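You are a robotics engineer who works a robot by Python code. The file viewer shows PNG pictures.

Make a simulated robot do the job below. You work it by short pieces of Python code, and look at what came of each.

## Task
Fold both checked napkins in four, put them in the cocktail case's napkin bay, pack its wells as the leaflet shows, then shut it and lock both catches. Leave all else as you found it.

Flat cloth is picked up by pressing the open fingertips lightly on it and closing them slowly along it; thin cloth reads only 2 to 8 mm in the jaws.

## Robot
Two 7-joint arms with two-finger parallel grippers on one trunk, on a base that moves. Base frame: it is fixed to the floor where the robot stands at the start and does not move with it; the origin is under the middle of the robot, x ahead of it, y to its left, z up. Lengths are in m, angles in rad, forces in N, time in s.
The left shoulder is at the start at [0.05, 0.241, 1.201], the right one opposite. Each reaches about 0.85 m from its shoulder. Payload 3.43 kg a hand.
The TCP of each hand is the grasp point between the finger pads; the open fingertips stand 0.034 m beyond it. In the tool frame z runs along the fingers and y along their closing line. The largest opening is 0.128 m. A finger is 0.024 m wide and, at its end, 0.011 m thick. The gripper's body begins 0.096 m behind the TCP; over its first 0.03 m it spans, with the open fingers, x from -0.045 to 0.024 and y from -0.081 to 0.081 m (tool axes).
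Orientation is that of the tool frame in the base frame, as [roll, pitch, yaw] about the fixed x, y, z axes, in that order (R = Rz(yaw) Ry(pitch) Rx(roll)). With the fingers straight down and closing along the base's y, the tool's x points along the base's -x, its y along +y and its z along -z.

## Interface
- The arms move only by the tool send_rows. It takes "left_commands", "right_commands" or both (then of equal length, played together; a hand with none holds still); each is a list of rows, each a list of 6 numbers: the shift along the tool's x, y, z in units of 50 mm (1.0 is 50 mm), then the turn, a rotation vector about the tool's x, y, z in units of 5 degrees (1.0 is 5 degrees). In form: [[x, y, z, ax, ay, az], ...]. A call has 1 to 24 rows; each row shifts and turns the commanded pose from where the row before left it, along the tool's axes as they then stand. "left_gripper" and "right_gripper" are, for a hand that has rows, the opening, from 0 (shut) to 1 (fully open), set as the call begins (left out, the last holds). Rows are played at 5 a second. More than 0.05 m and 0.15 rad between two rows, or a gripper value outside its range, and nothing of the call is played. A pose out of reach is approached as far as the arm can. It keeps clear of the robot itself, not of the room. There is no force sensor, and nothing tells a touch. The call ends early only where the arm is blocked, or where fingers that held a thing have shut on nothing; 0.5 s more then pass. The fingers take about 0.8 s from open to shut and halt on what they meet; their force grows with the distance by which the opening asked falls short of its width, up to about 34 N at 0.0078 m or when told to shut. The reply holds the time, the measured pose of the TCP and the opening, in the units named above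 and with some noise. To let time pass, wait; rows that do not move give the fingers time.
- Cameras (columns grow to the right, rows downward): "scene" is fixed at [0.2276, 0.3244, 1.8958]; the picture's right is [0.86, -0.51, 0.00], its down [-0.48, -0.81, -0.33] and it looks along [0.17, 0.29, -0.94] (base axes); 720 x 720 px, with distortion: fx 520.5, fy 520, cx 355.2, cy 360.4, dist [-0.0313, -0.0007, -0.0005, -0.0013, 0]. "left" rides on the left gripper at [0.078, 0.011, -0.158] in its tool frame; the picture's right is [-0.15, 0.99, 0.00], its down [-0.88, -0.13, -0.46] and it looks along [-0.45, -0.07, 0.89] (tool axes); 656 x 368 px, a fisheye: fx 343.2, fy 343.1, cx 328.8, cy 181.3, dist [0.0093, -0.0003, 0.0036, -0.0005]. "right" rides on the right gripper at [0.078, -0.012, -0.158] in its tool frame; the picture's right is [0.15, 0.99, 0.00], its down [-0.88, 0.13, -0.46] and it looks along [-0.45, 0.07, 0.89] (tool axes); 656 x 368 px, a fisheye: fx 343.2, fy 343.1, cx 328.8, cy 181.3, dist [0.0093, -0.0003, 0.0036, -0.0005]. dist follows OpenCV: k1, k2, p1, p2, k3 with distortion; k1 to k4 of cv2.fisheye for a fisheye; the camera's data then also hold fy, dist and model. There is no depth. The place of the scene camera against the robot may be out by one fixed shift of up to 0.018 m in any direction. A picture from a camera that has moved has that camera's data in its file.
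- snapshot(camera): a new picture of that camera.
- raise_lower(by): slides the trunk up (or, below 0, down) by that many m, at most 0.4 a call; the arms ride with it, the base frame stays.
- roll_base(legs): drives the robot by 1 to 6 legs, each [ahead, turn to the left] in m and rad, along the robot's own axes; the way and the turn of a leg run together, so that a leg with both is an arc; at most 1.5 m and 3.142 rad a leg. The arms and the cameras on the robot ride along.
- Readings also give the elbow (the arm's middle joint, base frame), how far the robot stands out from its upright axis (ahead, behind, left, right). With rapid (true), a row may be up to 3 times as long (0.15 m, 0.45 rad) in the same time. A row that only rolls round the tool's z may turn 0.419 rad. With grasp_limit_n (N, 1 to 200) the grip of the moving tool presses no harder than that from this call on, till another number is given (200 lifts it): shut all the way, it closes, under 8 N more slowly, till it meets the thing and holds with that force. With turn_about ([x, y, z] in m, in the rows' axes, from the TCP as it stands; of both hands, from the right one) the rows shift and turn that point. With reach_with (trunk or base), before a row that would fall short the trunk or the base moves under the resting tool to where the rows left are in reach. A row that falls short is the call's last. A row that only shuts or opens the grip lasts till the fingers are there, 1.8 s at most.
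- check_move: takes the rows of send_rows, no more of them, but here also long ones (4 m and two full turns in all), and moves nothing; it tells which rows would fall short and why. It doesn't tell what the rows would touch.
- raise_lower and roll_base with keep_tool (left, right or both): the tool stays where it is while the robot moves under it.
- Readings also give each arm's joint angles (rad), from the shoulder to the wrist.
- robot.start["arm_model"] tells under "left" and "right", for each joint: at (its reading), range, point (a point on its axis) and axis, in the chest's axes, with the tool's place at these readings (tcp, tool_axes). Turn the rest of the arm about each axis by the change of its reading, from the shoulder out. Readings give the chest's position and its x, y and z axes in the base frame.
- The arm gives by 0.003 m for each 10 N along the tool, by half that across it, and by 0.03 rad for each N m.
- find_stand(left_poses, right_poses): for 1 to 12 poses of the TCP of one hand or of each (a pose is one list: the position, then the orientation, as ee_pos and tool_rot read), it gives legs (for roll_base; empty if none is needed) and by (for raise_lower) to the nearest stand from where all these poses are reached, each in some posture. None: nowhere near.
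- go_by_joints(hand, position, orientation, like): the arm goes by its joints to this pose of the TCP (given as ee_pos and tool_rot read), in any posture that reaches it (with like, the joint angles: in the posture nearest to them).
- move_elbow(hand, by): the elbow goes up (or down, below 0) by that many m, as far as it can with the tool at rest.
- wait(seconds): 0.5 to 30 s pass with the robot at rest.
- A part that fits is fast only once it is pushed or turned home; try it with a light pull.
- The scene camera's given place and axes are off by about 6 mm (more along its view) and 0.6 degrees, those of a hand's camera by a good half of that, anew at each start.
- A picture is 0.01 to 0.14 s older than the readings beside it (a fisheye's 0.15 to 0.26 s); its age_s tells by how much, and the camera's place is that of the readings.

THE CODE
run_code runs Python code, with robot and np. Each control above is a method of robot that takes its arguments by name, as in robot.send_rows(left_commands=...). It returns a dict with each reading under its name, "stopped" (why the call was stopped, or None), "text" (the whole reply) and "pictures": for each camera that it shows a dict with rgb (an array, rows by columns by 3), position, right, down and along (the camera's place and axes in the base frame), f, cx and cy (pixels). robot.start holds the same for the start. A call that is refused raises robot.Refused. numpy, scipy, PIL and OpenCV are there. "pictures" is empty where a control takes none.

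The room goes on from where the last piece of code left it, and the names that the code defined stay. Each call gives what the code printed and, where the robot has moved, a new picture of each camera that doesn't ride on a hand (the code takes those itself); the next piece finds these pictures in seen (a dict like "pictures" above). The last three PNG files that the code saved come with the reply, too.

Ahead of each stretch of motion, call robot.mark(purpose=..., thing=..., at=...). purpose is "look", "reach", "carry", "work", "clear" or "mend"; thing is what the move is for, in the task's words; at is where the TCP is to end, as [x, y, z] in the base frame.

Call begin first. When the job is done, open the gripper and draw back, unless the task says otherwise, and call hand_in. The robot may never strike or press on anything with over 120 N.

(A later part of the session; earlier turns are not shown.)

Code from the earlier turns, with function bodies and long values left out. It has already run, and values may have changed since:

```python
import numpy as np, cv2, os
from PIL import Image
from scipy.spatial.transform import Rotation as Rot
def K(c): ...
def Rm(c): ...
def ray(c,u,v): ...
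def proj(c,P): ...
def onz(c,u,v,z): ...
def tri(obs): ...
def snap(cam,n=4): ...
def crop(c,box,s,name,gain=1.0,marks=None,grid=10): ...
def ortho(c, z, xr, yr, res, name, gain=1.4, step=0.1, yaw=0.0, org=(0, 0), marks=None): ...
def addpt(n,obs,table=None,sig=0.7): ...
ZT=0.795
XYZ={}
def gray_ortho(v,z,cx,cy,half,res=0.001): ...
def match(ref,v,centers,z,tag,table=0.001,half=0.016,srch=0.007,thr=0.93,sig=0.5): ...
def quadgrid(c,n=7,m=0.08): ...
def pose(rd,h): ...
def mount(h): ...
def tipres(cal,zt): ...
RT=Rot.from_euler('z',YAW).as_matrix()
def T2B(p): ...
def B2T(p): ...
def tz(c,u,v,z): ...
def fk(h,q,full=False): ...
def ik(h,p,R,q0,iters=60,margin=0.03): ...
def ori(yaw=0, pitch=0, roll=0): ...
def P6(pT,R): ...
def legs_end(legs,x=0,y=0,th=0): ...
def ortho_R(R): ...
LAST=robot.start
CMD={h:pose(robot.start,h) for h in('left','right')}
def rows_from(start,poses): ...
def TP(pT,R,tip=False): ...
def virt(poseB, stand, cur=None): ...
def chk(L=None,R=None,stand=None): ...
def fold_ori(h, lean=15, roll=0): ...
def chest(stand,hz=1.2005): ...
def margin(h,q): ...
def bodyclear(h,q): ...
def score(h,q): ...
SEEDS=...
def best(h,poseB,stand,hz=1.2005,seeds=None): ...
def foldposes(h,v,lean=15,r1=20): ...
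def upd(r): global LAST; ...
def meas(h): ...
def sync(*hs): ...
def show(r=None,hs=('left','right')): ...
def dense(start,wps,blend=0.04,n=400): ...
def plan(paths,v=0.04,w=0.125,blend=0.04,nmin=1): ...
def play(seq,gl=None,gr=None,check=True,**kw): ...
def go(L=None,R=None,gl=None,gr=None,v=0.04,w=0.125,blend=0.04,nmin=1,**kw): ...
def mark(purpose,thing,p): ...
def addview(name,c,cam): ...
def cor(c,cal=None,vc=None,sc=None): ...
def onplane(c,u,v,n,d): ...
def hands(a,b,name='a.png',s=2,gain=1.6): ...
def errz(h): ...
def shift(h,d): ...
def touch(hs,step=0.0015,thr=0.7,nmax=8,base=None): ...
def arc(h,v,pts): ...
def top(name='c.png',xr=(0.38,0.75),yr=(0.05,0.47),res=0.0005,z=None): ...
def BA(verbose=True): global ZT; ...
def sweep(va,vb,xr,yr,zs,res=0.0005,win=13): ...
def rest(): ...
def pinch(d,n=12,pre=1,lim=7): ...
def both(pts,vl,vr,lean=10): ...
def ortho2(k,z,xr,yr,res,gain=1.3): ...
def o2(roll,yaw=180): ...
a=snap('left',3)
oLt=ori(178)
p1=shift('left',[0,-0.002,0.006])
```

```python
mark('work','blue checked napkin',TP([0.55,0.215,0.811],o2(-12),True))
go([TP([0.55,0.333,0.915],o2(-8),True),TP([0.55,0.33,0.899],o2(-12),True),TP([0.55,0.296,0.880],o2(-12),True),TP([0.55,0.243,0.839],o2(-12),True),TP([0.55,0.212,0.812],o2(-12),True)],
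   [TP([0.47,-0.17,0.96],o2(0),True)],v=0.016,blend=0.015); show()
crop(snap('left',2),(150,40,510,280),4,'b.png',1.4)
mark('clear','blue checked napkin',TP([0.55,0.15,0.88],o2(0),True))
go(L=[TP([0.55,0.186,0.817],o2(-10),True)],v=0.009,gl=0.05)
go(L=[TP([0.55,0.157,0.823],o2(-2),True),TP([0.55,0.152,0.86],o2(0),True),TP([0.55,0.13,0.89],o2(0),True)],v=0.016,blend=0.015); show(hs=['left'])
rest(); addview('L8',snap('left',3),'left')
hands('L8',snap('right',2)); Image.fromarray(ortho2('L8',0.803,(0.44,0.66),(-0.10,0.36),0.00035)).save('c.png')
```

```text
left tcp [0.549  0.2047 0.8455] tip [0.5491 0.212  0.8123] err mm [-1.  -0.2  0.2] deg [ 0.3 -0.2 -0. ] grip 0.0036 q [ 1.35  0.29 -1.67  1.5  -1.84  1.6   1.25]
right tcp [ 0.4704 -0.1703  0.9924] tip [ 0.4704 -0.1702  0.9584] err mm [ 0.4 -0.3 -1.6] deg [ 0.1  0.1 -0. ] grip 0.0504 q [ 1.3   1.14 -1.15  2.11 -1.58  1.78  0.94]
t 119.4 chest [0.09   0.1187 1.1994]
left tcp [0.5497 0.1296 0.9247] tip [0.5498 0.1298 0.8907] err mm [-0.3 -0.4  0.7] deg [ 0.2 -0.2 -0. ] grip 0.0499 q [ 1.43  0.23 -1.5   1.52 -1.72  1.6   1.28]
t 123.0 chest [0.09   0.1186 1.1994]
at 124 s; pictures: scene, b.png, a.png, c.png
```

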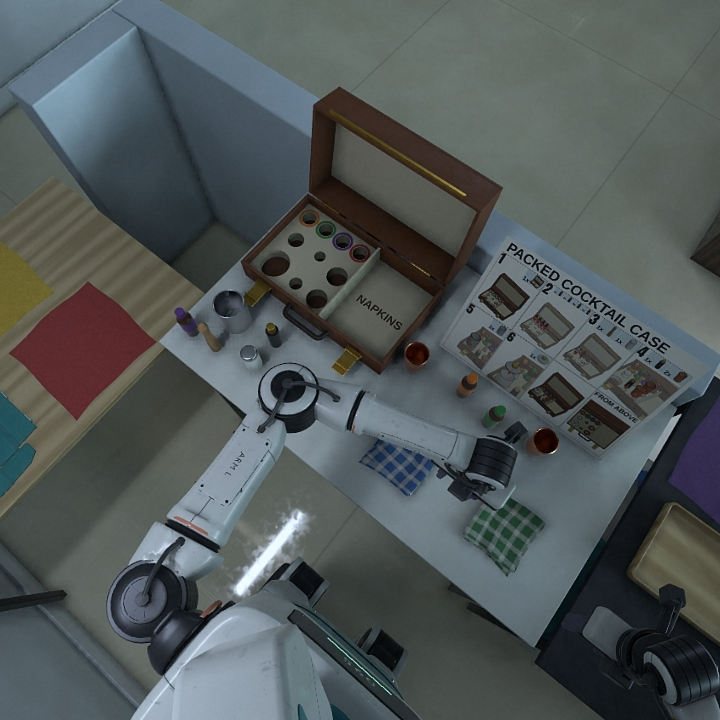

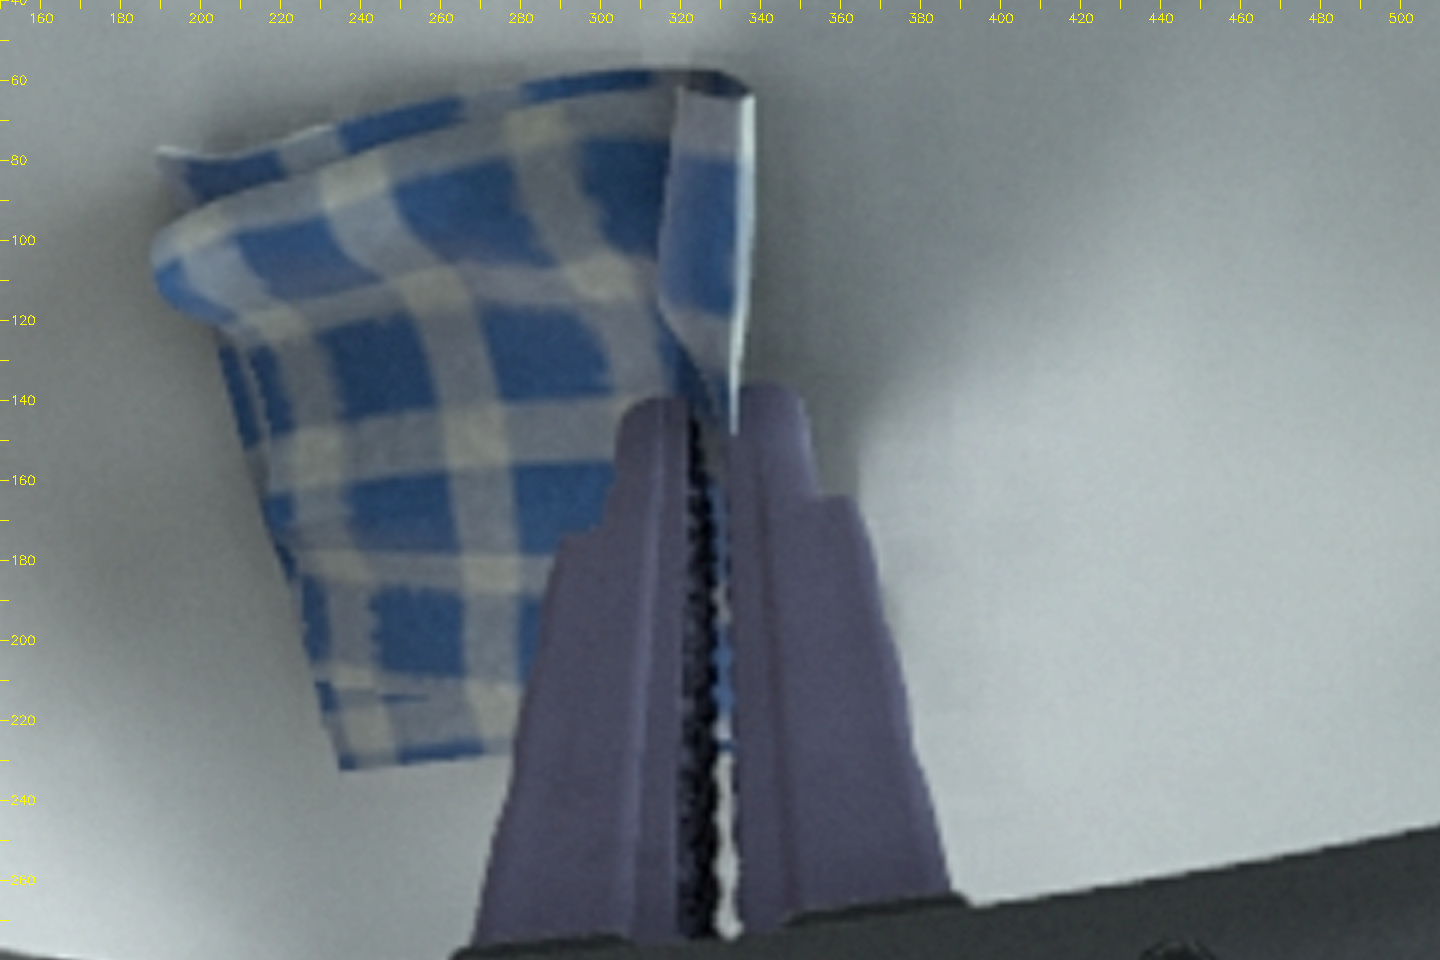

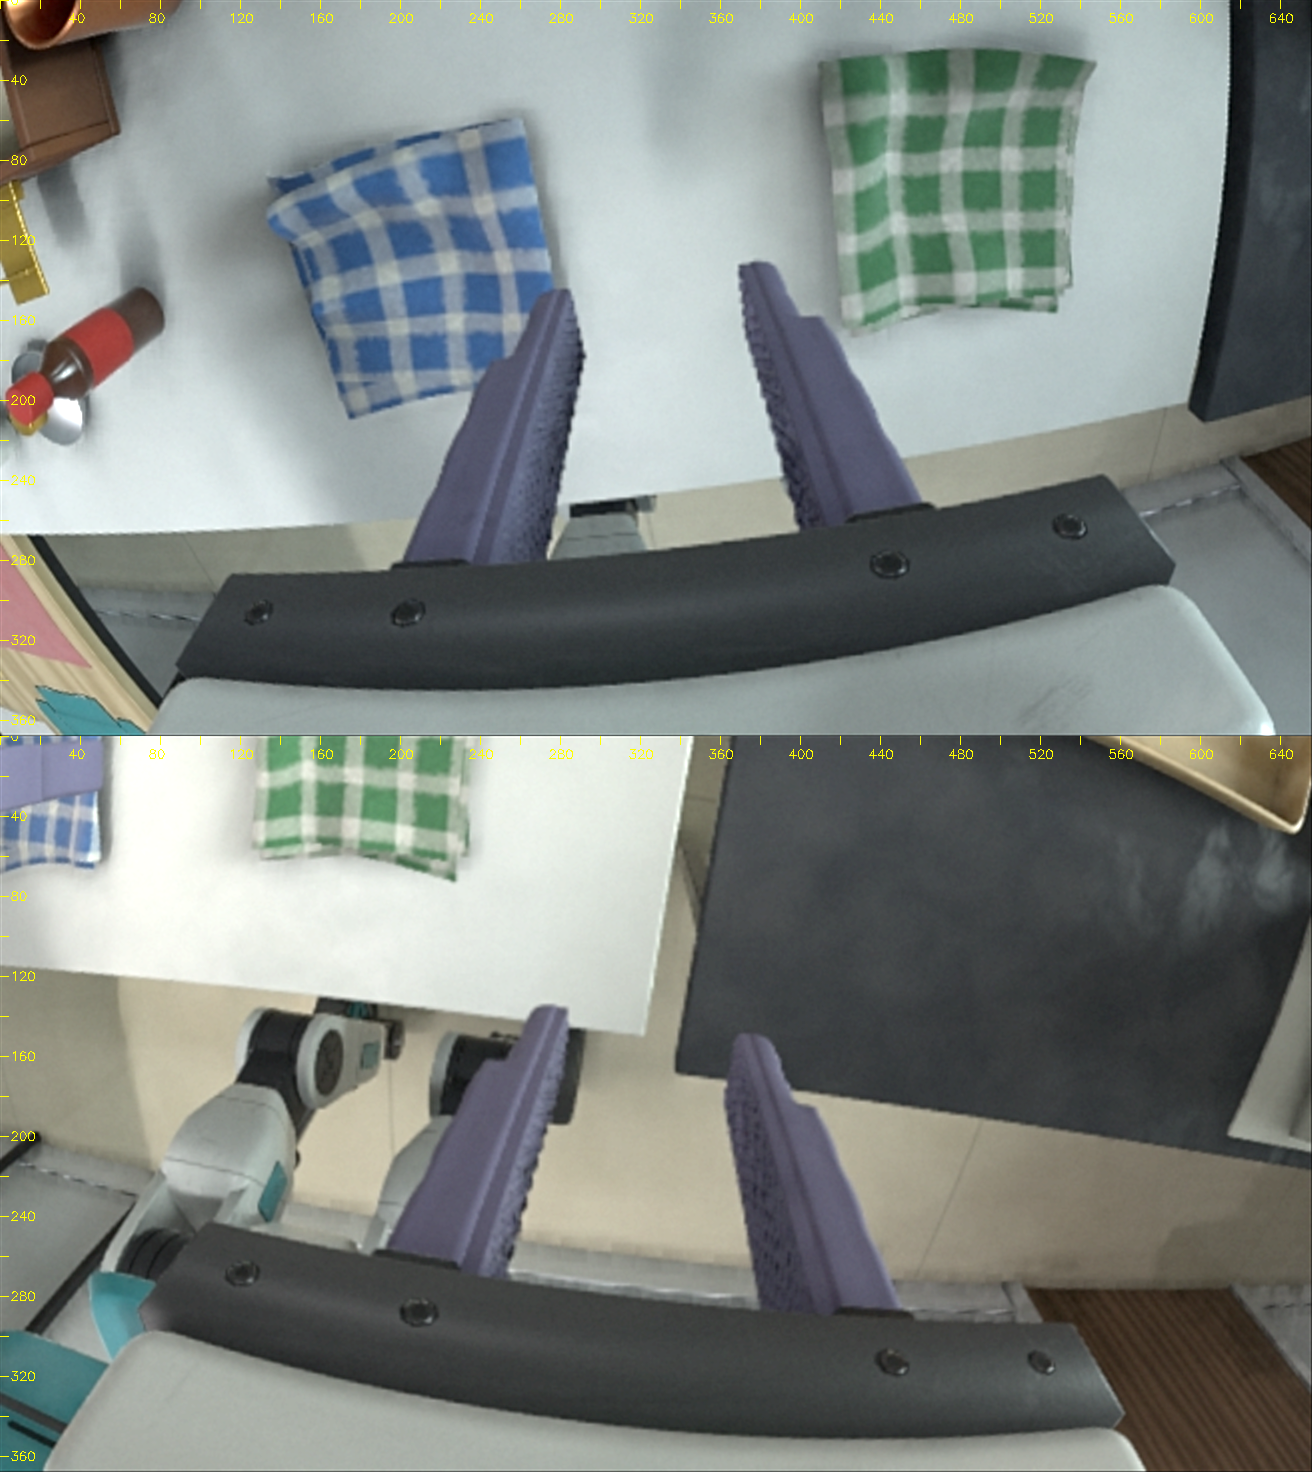

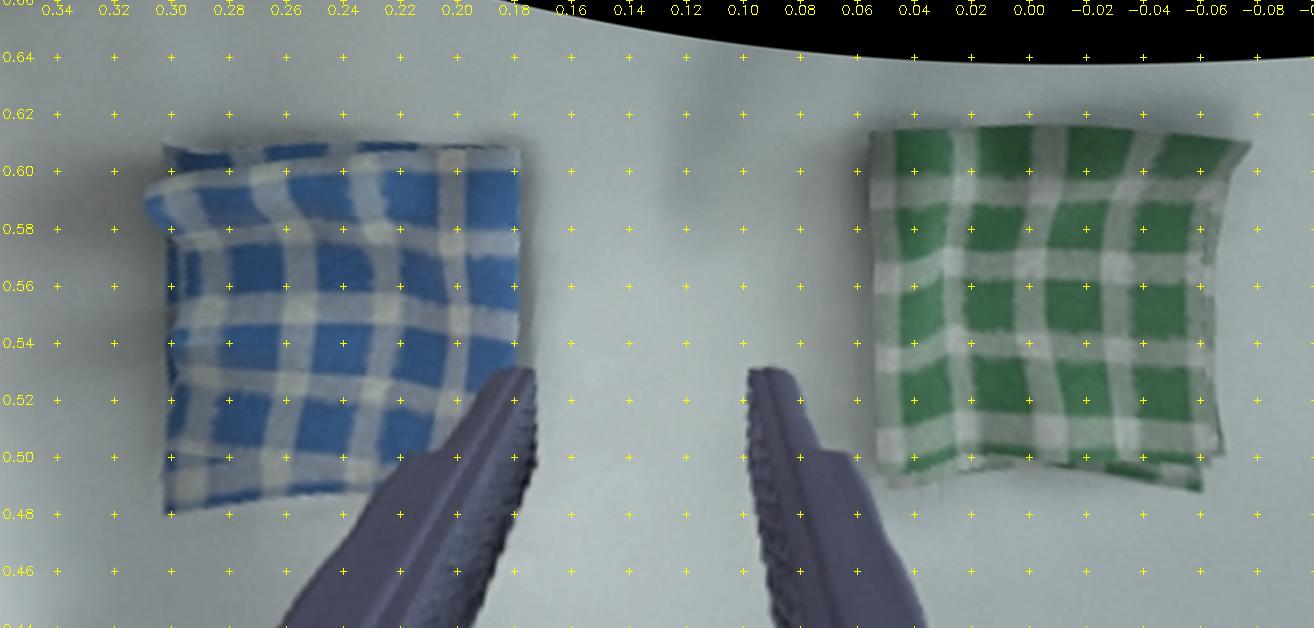

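```python
addpt('red',[('L7',88.5,182.5)],sig=1.2); addpt('knob',[('L7',60.5,198.3)],sig=1.2)
addpt('caseFR0',[('S0',379.3,374.3),('L2',264,179),('L3',326,191.5),('L7',150.5,15.5),('L8',60.3,66)],table=0.0,sig=1.2)
addpt('caseFRi',[('L2',245.5,190),('L3',313.5,236.5)],sig=1.2)
BA(('L7','L8'))
for k in('caseFR0','caseFRi','red','knob','orange','green','cup','salt','w_orange','w_salt'): print(k,B2T(XYZ[k]))
Sc=cor('S0')
def onv(c,u,v,V): return B2T(onplane(c,u,v,RT[:,1],V))
def onu(c,u,v,U): return B2T(onplane(c,u,v,RT[:,0],U))
for z in(0.852,0.857,0.862): print(z,[tz(Sc,*p,z)[:2] for p in[(240.7,261.5),(380.5,363.5),(307.5,193.5),(444,288.5)]])
for z in np.arange(1.06,1.12,0.01):
    a,b,c,d=[tz(Sc,*p,z) for p in[(313,104.5),(479.5,213),(339,86),(502.7,187.3)]]
    print(round(z,2),a[:2],b[:2],'w %.3f'%(a[1]-b[1]),c[:2],d[:2],'w %.3f'%(c[1]-d[1]))
print('bay floor',[tz(Sc,*p,0.806) for p in[(379.5,259.5),(433,295.5)]])
for k,(p,z) in {'cup2':((545.7,440.5),0.868),'purple':((179.3,311.7),0.90),'muddler':((202,327.5),0.905),'tin':((228,303.3),0.885),'atom':((269.8,326.3),0.89)}.items(): print(k,tz(Sc,*p,z))
for k,p in {'purple':(192.3,330),'muddler':(215,346),'tin':(236,318),'atom':(275.5,341.5),'cup2':(535.5,446)}.items(): print(k,'foot',tz(Sc,*p,ZT))
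```

```text
scene [21.6 -1.5  3.3  1.5  7.5  3.2] +- [4.5 4.6 2.7 4.1 4.  2.5]
left [-0.9 -1.8 -3.8  0.   1.3  2.7] +- [0.6 0.7 1.1 2.2 2.1 2.4]
right [  2.5  -3.9  -3.5   3.6   3.2 -10.4] +- [0.5 0.7 1.  2.  1.7 2.2]
ZT 0.7977 +- 0.0011 stands {0: array([-0.4,  0.4, -0.3])} [1.  1.1 1.6]
L7 3 rms 0.43 worst knob 0.7 [ 0.1  0.   0.  -0.1  0.4  0.1]
L8 1 rms 0.66 worst caseFR0 0.8 [ 0.1 -0.1  0.1  0.2  0.3  0.3]
caseFR0 [0.6566 0.3879 0.7979]
caseFRi [0.6605 0.3852 0.8795]
red [0.5597 0.414  0.9   ]
knob [0.5242 0.5289 0.8323]
orange [0.7412 0.221  0.9013]
green [0.7196 0.1405 0.9033]
cup [0.7218 0.3423 0.8699]
salt [0.5007 0.6197 0.8702]
w_orange [0.8494 0.7526 0.8389]
w_salt [0.785  0.7384 0.8379]
0.852 [array([0.6566, 0.7904]), array([0.6624, 0.3914]), array([0.8941, 0.7937]), array([0.8925, 0.3901])]
0.857 [array([0.6551, 0.7876]), array([0.6609, 0.3906]), array([0.8914, 0.7909]), array([0.8899, 0.3892])]
0.862 [array([0.6536, 0.7848]), array([0.6593, 0.3897]), array([0.8888, 0.7881]), array([0.8872, 0.3883])]
1.06 [0.9605 0.8139] [0.9566 0.3948] w 0.419 [1.0341 0.8045] [1.0349 0.393 ] w 0.412
1.07 [0.953  0.8066] [0.9492 0.3926] w 0.414 [1.0258 0.7974] [1.0266 0.3908] w 0.407
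1.08 [0.9456 0.7994] [0.9418 0.3904] w 0.409 [1.0175 0.7903] [1.0183 0.3886] w 0.402
1.09 [0.9382 0.7921] [0.9344 0.3882] w 0.404 [1.0092 0.7831] [1.01   0.3864] w 0.397
1.1 [0.9308 0.7849] [0.927 0.386] w 0.399 [1.0009 0.776 ] [1.0016 0.3842] w 0.392
1.11 [0.9233 0.7776] [0.9197 0.3837] w 0.394 [0.9926 0.7689] [0.9933 0.3821] w 0.387
1.12 [0.9159 0.7704] [0.9123 0.3815] w 0.389 [0.9842 0.7617] [0.985  0.3799] w 0.382
bay floor [array([0.8827, 0.5628, 0.806 ]), array([0.8858, 0.4074, 0.806 ])]
cup2 [0.7366 0.0312 0.868 ]
purple [0.4733 0.7817 0.9   ]
muddler [0.4768 0.7166 0.905 ]
tin [0.5549 0.7232 0.885 ]
atom [0.5701 0.6158 0.89  ]
purple foot [0.4731 0.7845 0.7977]
muddler foot [0.4774 0.7168 0.7977]
tin foot [0.5577 0.7274 0.7977]
atom foot [0.5714 0.618  0.7977]
cup2 foot [0.7398 0.0298 0.7977]
at 124 s; pictures: none, as the robot has not moved
```

```python
def G(head,pitch): return ori(head+180,-pitch)   # fingers point along head and down, camera on top
def rollu(R,a): return RT@Rot.from_euler('y',-a,degrees=True).as_matrix()@RT.T@R  # a>0: fingers point away from the robot
PIT=35
def test(st,hz=1.2,verbose=False):
    T={'gpick':[TP([0.555,0.04,0.80],ori(180),True)],'bpick':[TP([0.55,0.19,0.80],ori(180),True)],
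       'gbay':[TP([0.84,0.48,0.92],rollu(ori(270),12),True)],'gbay2':[TP([0.74,0.48,0.82],rollu(ori(270),12),True)],
       'bbay':[TP([0.875,0.48,0.93],rollu(ori(90),20),True)],
       'cup2':[TP([0.738,0.03,0.86],G(h,PIT)) for h in(-60,-45,-30)],'green':[TP([0.72,0.14,0.89],G(h,PIT)) for h in(-45,-20,0)],
       'red':[TP([0.56,0.414,0.89],G(h,PIT)) for h in(-60,-30,0)],'purple':[TP([0.473,0.783,0.89],G(h,PIT)) for h in(-60,-30,0,30,60,90)],
       'mud':[TP([0.477,0.717,0.89],G(h,PIT)) for h in(-60,-30,0,30,60,90)],'salt':[TP([0.50,0.62,0.86],G(h,PIT)) for h in(-90,-60,-30,0,30,60,90)],
       'knob':[TP([0.524,0.529,0.84],G(h,p)) for h in(-60,-30,0) for p in(0,15)],
       'w_or':[TP([0.85,0.753,0.90],G(0,PIT))],'w_orH':[TP([0.85,0.753,0.96],G(0,PIT))],'w_red':[TP([0.85,0.60,0.90],G(0,PIT))],'w_cup':[TP([0.70,0.6,0.87],G(0,PIT))],'w_tin':[TP([0.708,0.735,0.93],G(0,10))]}
    out={}
    for k,ps in T.items():
        s=[best('left',p,st,hz,SEEDS[1::3]+SEEDS[2::3][:2])[0] for p in ps]; out[k]=(round(max(s),2),int(np.argmax(s)))
    return out
for st in [(0.20,0.28,-15),(0.20,0.34,-20),(0.16,0.28,-15),(0.16,0.34,-25),(0.16,0.30,-5),(0.12,0.30,-20)]:
    print(st,test(st))
```

```text
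(0.2, 0.28, -15) {'gpick': (np.float64(0.17), 0), 'bpick': (np.float64(0.64), 0), 'gbay': (np.float64(0.6), 0), 'gbay2': (np.float64(0.46), 0), 'bbay': (np.float64(0.7), 0), 'cup2': (np.float64(0.5), 0), 'green': (np.float64(0.59), 0), 'red': (np.float64(-1.01), 0), 'purple': (np.float64(0.29), 2), 'mud': (np.float64(0.27), 1), 'salt': (np.float64(0.28), 1), 'knob': (np.float64(0.08), 2), 'w_or': (np.float64(0.33), 0), 'w_orH': (np.float64(0.22), 0), 'w_red': (np.float64(0.45), 0), 'w_cup': (np.float64(0.29), 0), 'w_tin': (np.float64(-0.03), 0)}
(0.2, 0.34, -20) {'gpick': (np.float64(0.04), 0), 'bpick': (np.float64(0.57), 0), 'gbay': (np.float64(0.48), 0), 'gbay2': (np.float64(0.36), 0), 'bbay': (np.float64(0.69), 0), 'cup2': (np.float64(0.42), 0), 'green': (np.float64(0.59), 0), 'red': (np.float64(-1.03), 2), 'purple': (np.float64(0.23), 1), 'mud': (np.float64(0.14), 0), 'salt': (np.float64(0.28), 0), 'knob': (np.float64(-1.0), 0), 'w_or': (np.float64(0.05), 0), 'w_orH': (np.float64(0.0), 0), 'w_red': (np.float64(0.45), 0), 'w_cup': (np.float64(0.18), 0), 'w_tin': (np.float64(-0.13), 0)}
(0.16, 0.28, -15) {'gpick': (np.float64(0.16), 0), 'bpick': (np.float64(0.65), 0), 'gbay': (np.float64(0.7), 0), 'gbay2': (np.float64(0.51), 0), 'bbay': (np.float64(0.8), 0), 'cup2': (np.float64(0.45), 0), 'green': (np.float64(0.68), 0), 'red': (np.float64(0.09), 0), 'purple': (np.float64(0.32), 2), 'mud': (np.float64(0.34), 1), 'salt': (np.float64(0.35), 1), 'knob': (np.float64(0.21), 0), 'w_or': (np.float64(0.42), 0), 'w_orH': (np.float64(0.36), 0), 'w_red': (np.float64(0.54), 0), 'w_cup': (np.float64(0.1), 0), 'w_tin': (np.float64(0.11), 0)}
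(0.16, 0.34, -25) {'gpick': (np.float64(0.18), 0), 'bpick': (np.float64(0.69), 0), 'gbay': (np.float64(0.54), 0), 'gbay2': (np.float64(0.4), 0), 'bbay': (np.float64(0.62), 0), 'cup2': (np.float64(0.53), 0), 'green': (np.float64(0.63), 0), 'red': (np.float64(-1.01), 0), 'purple': (np.float64(0.25), 1), 'mud': (np.float64(0.19), 1), 'salt': (np.float64(0.24), 0), 'knob': (np.float64(0.08), 0), 'w_or': (np.float64(0.43), 0), 'w_orH': (np.float64(0.44), 0), 'w_red': (np.float64(0.31), 0), 'w_cup': (np.float64(0.26), 0), 'w_tin': (np.float64(0.27), 0)}
(0.16, 0.3, -5) {'gpick': (np.float64(-1.05), 0), 'bpick': (np.float64(0.39), 0), 'gbay': (np.float64(0.64), 0), 'gbay2': (np.float64(0.55), 0), 'bbay': (np.float64(0.65), 0), 'cup2': (np.float64(-1.0), 0), 'green': (np.float64(0.5), 0), 'red': (np.float64(0.22), 0), 'purple': (np.float64(0.42), 1), 'mud': (np.float64(0.32), 0), 'salt': (np.float64(0.57), 0), 'knob': (np.float64(0.34), 2), 'w_or': (np.float64(0.72), 0), 'w_orH': (np.float64(0.68), 0), 'w_red': (np.float64(0.78), 0), 'w_cup': (np.float64(0.43), 0), 'w_tin': (np.float64(0.47), 0)}
(0.12, 0.3, -20) {'gpick': (np.float64(0.18), 0), 'bpick': (np.float64(0.71), 0), 'gbay': (np.float64(0.7), 0), 'gbay2': (np.float64(0.53), 0), 'bbay': (np.float64(0.79), 0), 'cup2': (np.float64(0.46), 0), 'green': (np.float64(0.75), 0), 'red': (np.float64(0.16), 0), 'purple': (np.float64(0.34), 1), 'mud': (np.float64(0.34), 1), 'salt': (np.float64(0.37), 1), 'knob': (np.float64(0.24), 0), 'w_or': (np.float64(0.43), 0), 'w_orH': (np.float64(0.36), 0), 'w_red': (np.float64(0.53), 0), 'w_cup': (np.float64(0.09), 0), 'w_tin': (np.float64(0.08), 0)}
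at 124 s; pictures: none, as the robot has not moved
```

```python
def tour():
    up=lambda p,R,dz=0.07:[TP(np.array(p)+[0,0,dz],R),TP(p,R),TP(np.array(p)+[0,0,dz],R)]
    a=[TP([0.555,0.04,0.80],ori(180),True),TP([0.555,0.06,0.97],ori(180),True),TP([0.84,0.48,0.97],rollu(ori(270),12),True),TP([0.74,0.48,0.82],rollu(ori(270),12),True),TP([0.72,0.48,0.93],rollu(ori(260),12),True),
       TP([0.55,0.19,0.9],ori(180),True),TP([0.55,0.19,0.80],ori(180),True),TP([0.55,0.19,0.97],ori(180),True),TP([0.875,0.48,0.97],rollu(ori(90),20),True),TP([0.78,0.48,0.83],rollu(ori(90),12),True),TP([0.76,0.48,0.95],rollu(ori(90),12),True)]
    b=[TP([0.6,0.4,0.97],G(-30,PIT))]+up([0.56,0.414,0.90],G(-40,PIT))+up([0.85,0.60,0.91],G(0,PIT))+up([0.473,0.783,0.90],G(-10,PIT))+up([0.85,0.753,0.91],G(0,PIT))+up([0.738,0.03,0.87],G(-50,PIT))+up([0.70,0.60,0.88],G(0,PIT))+up([0.50,0.62,0.87],G(-40,PIT))
    return a,b
a,b=tour()
RP=virt(CMD['right'],(0.09,0.1186,0))
for st in [(0.12,0.30,-15),(0.10,0.30,-15),(0.12,0.27,-10),(0.10,0.33,-20)]:
    print(st); print('  ',chk(a,None,st)['text'][:400])
    for i in range(0,3):
        pass
    for bb in (b[:13],b[:1]+b[13:]):
        try: print('  ',chk(bb,None,st)['text'][:400])
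        except Exception as e: print(e)
```

```text
(0.12, 0.3, -15)
   left hand would fall short: row 1, 2 (row 1: the arm would meet the robot's body; short by 0.018 m and 0.035 rad; another posture of the arm reaches the last pose; with reach_with the robot looks for a place from which the rows are in reach)
   every row is in reach
   every row is in reach
(0.1, 0.3, -15)
   left hand would fall short: row 1, 2 (row 1: the arm would meet the robot's body; short by 0.024 m and 0.035 rad; another posture of the arm reaches the last pose; with reach_with the robot looks for a place from which the rows are in reach)
   every row is in reach
   every row is in reach
(0.12, 0.27, -10)
   left hand would fall short: row 1, 2 (row 1: the arm would meet the robot's body; short by 0.02 m and 0.017 rad; another posture of the arm reaches the last pose; with reach_with the robot looks for a place from which the rows are in reach)
   every row is in reach
   every row is in reach
(0.1, 0.33, -20)
   left hand would fall short: row 1, 2 (row 1: the arm would meet the robot's body; short by 0.021 m and 0.035 rad; another posture of the arm reaches the last pose; with reach_with the robot looks for a place from which the rows are in reach)
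   every row is in reach
   every row is in reach
at 124 s; pictures: scene
```

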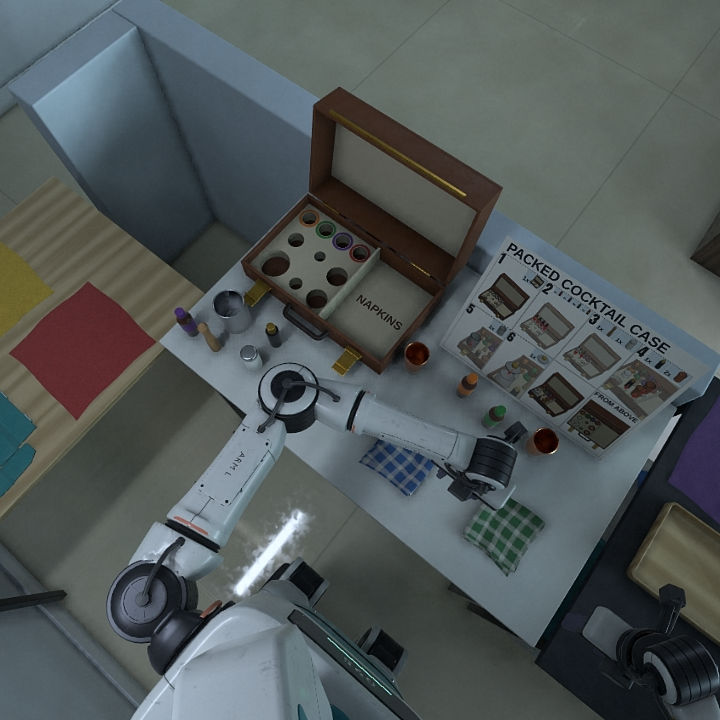

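```python
tl=TP([0.556,0.042,0.8008],o2(3),True)
mark('reach','green checked napkin',tl)
go(L=[TP([0.555,0.06,0.865],o2(2),True),TP([0.556,0.042,0.835],o2(3),True),TP([0.556,0.042,0.814],o2(3),True)],gl=0.034,v=0.025,blend=0.02)
go(L=tl,v=0.005); show(hs=['left'])
crop(snap('left',2),(200,20,560,280),3.5,'a.png',1.4)
if 0.6<errz('left')<3.5:
    pinch({'left':[0,-0.015,0]},n=12); show(hs=['left'])
crop(snap('left',2),(200,20,560,280),3.5,'b.png',1.4);
```

```text
left tcp [0.5557 0.0435 0.8352] tip [0.5558 0.0417 0.8013] err mm [-0.3 -0.3  0.4] deg [-0.1 -0.1 -0. ] grip 0.0338 q [ 1.28 -0.03 -1.58  1.17 -1.82  1.4   1.22]
t 127.0 chest [0.09   0.1188 1.1994]
at 127 s; pictures: scene, a.png, b.png
```

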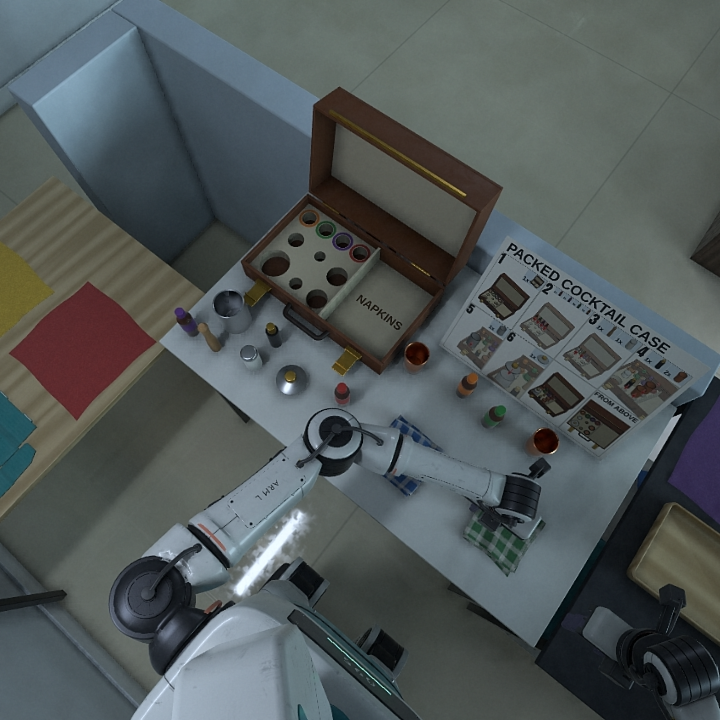

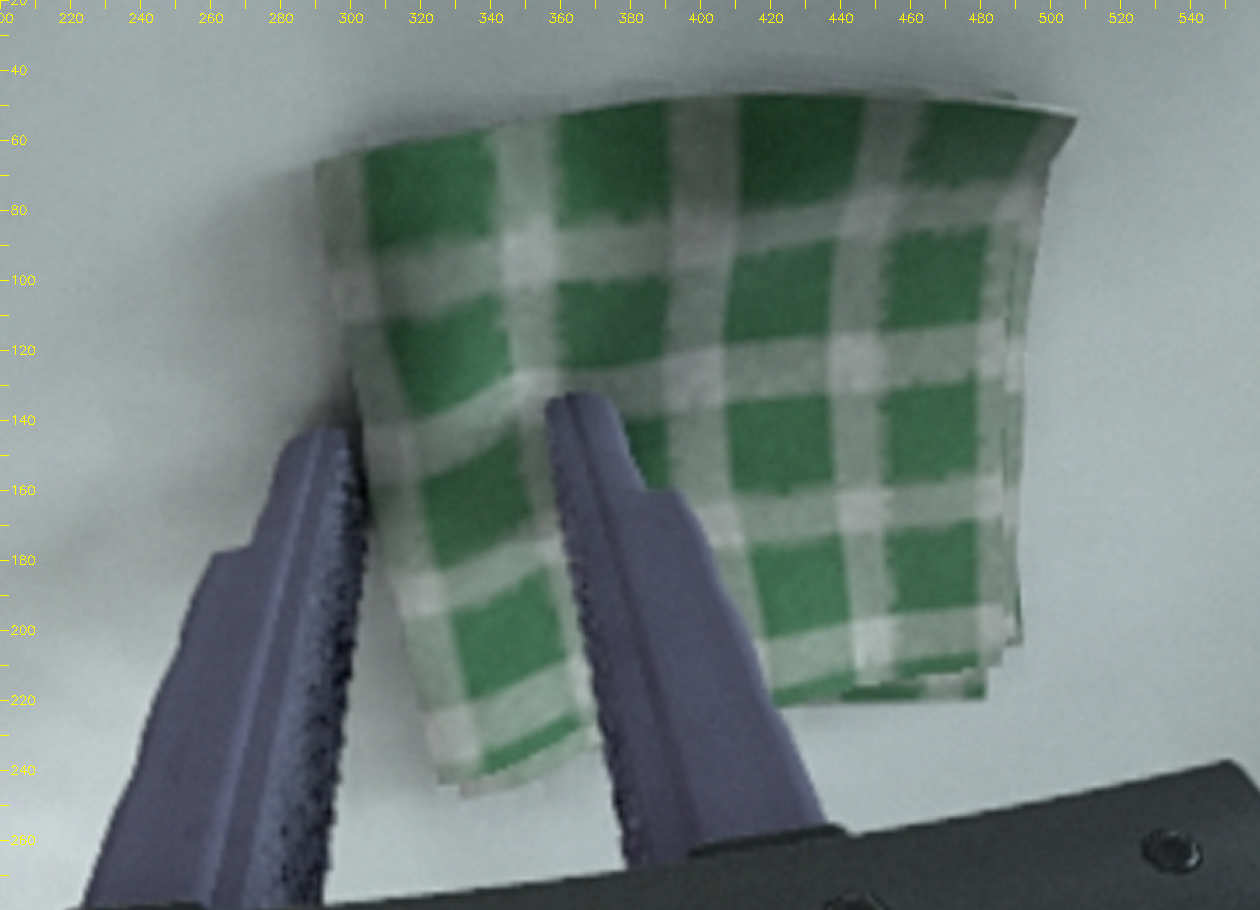

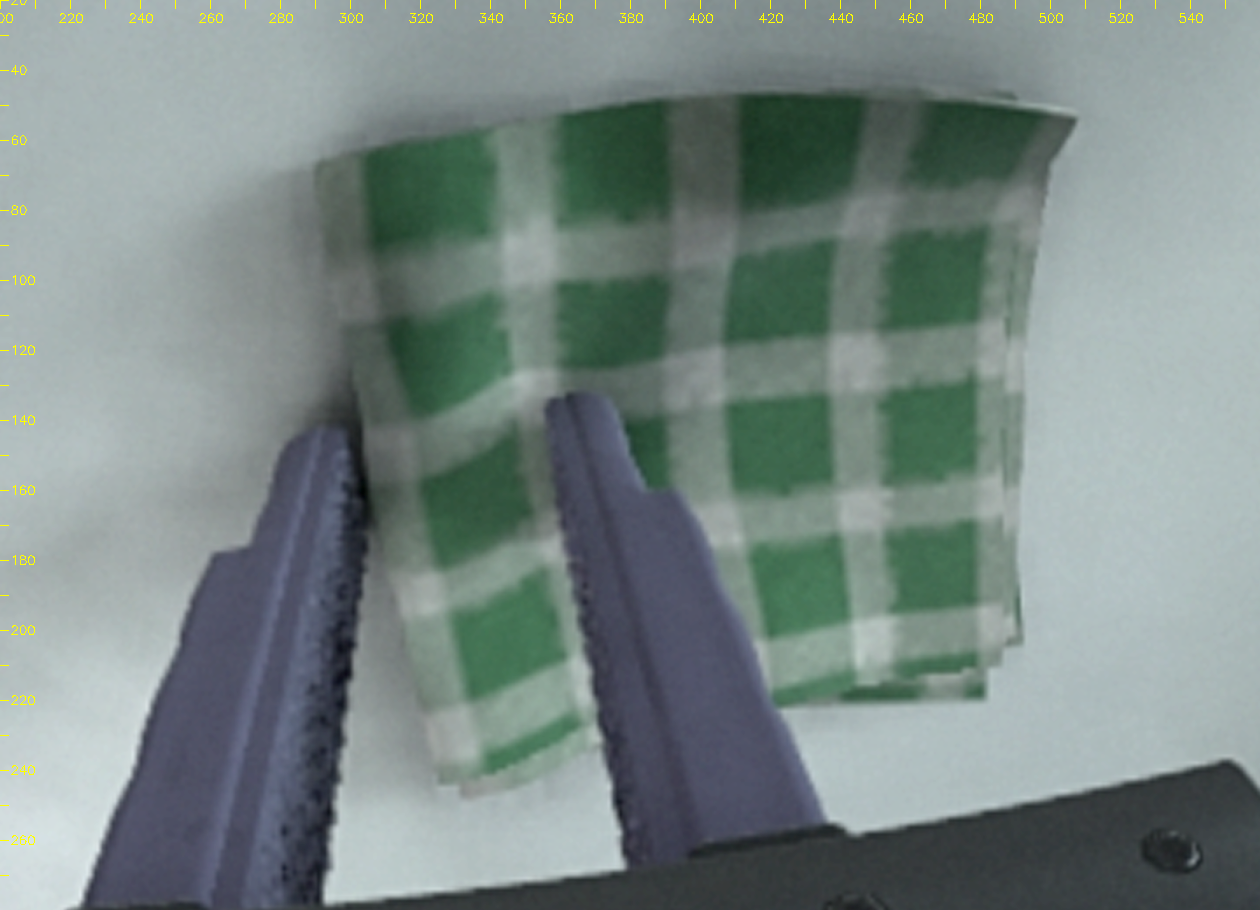

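```python
mark('carry','green checked napkin',T2B([0.74,0.48,0.85]))
CMDs=shift('left',[0,0,-0.0012]); seq={'left':[CMDs]+[(CMDs[0]+T2B(np.array([0,-0.015,-0.0005])*(i+1)/12),CMDs[1]) for i in range(12)]}
play(seq,gl=0,check=False,grasp_limit_n=7); show(hs=['left'])
crop(snap('left',2),(200,20,560,280),3.5,'b.png',1.4); crop(snap('scene',4),(450,480,570,590),9,'c.png',1.5);
```

```text
left tcp [0.5553 0.0301 0.8354] tip [0.5554 0.0282 0.8015] err mm [-0.7  1.3  2.3] deg [-0.2 -0.2 -0.1] grip 0.0132 q [ 1.28 -0.08 -1.58  1.13 -1.82  1.4   1.22]
t 129.9 chest [0.0897 0.1189 1.1994]
at 130 s; pictures: scene, b.png, c.png
```

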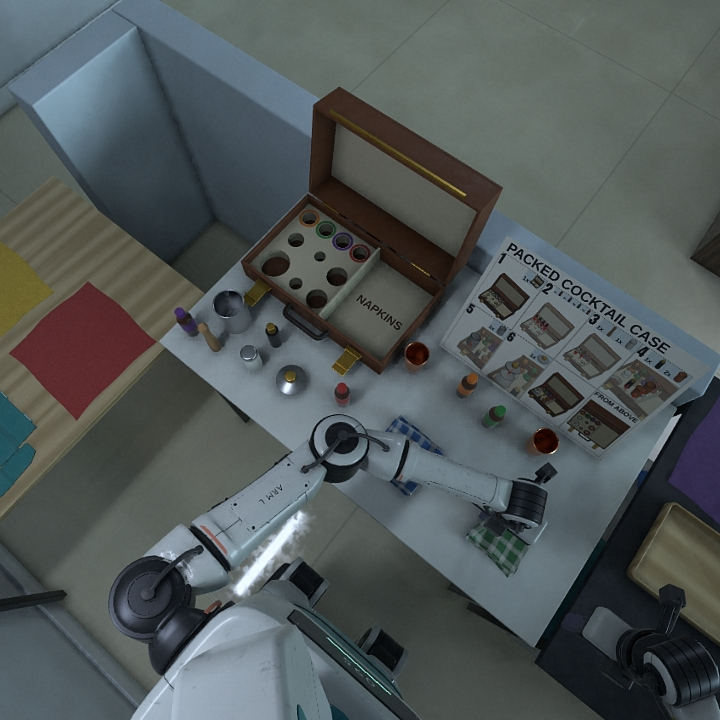

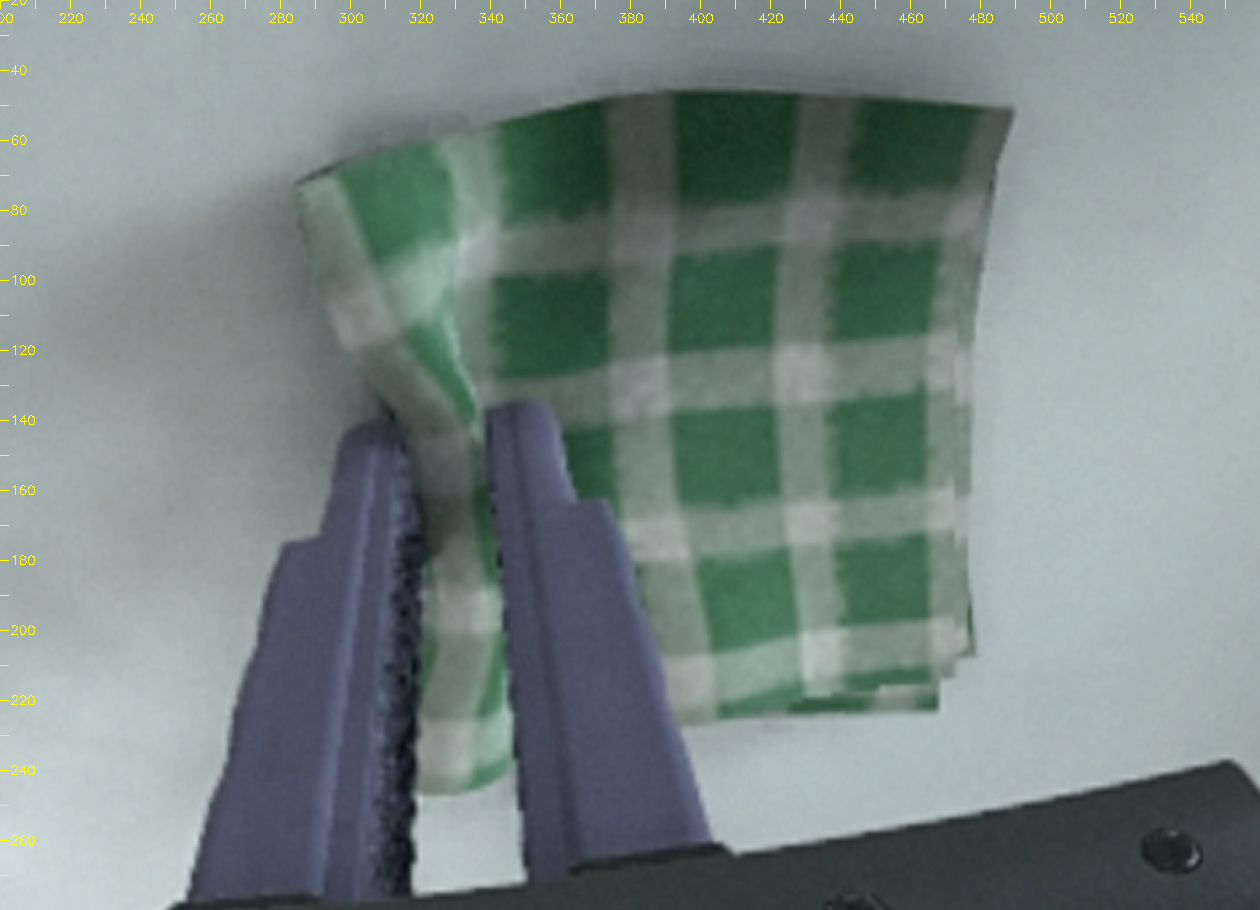

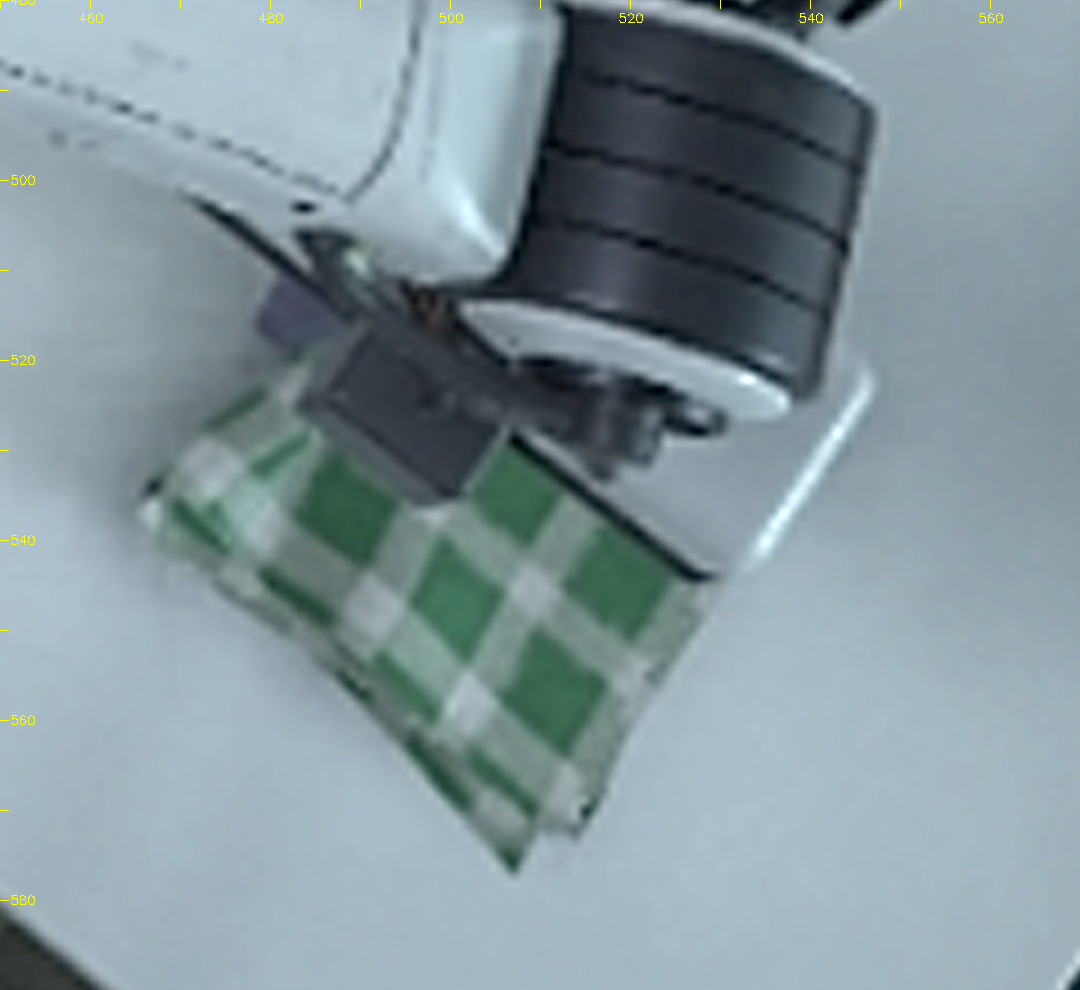

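```python
p1=shift('left',[0,0,0.002]); p2=shift('left',[0,0,0.004])
play({'left':[p1,p1,p2,p2]},gl=0,check=False,grasp_limit_n=15); show(hs=['left'])
crop(snap('left',2),(200,20,560,280),3.5,'b.png',1.4)
if 0.0022<LAST['left_grip_width']<0.009:
    go(L=[TP([0.556,0.022,0.84],o2(2),True),TP([0.55,0.0,0.90],o2(0),True),TP([0.53,0.03,0.98],ori(185),True),TP([0.50,0.16,1.03],ori(200),True)],v=0.022); show(hs=['left'])
hands(snap('left',2),snap('right',2))
```

```text
left tcp [0.5552 0.0293 0.8374] tip [0.5553 0.0274 0.8035] err mm [-0.8  0.5  0.3] deg [-0.2 -0.2 -0.1] grip 0.0125 q [ 1.28 -0.08 -1.58  1.13 -1.82  1.4   1.22]
t 130.9 chest [0.0901 0.1187 1.1994]
at 131 s; pictures: scene, b.png, a.png
```

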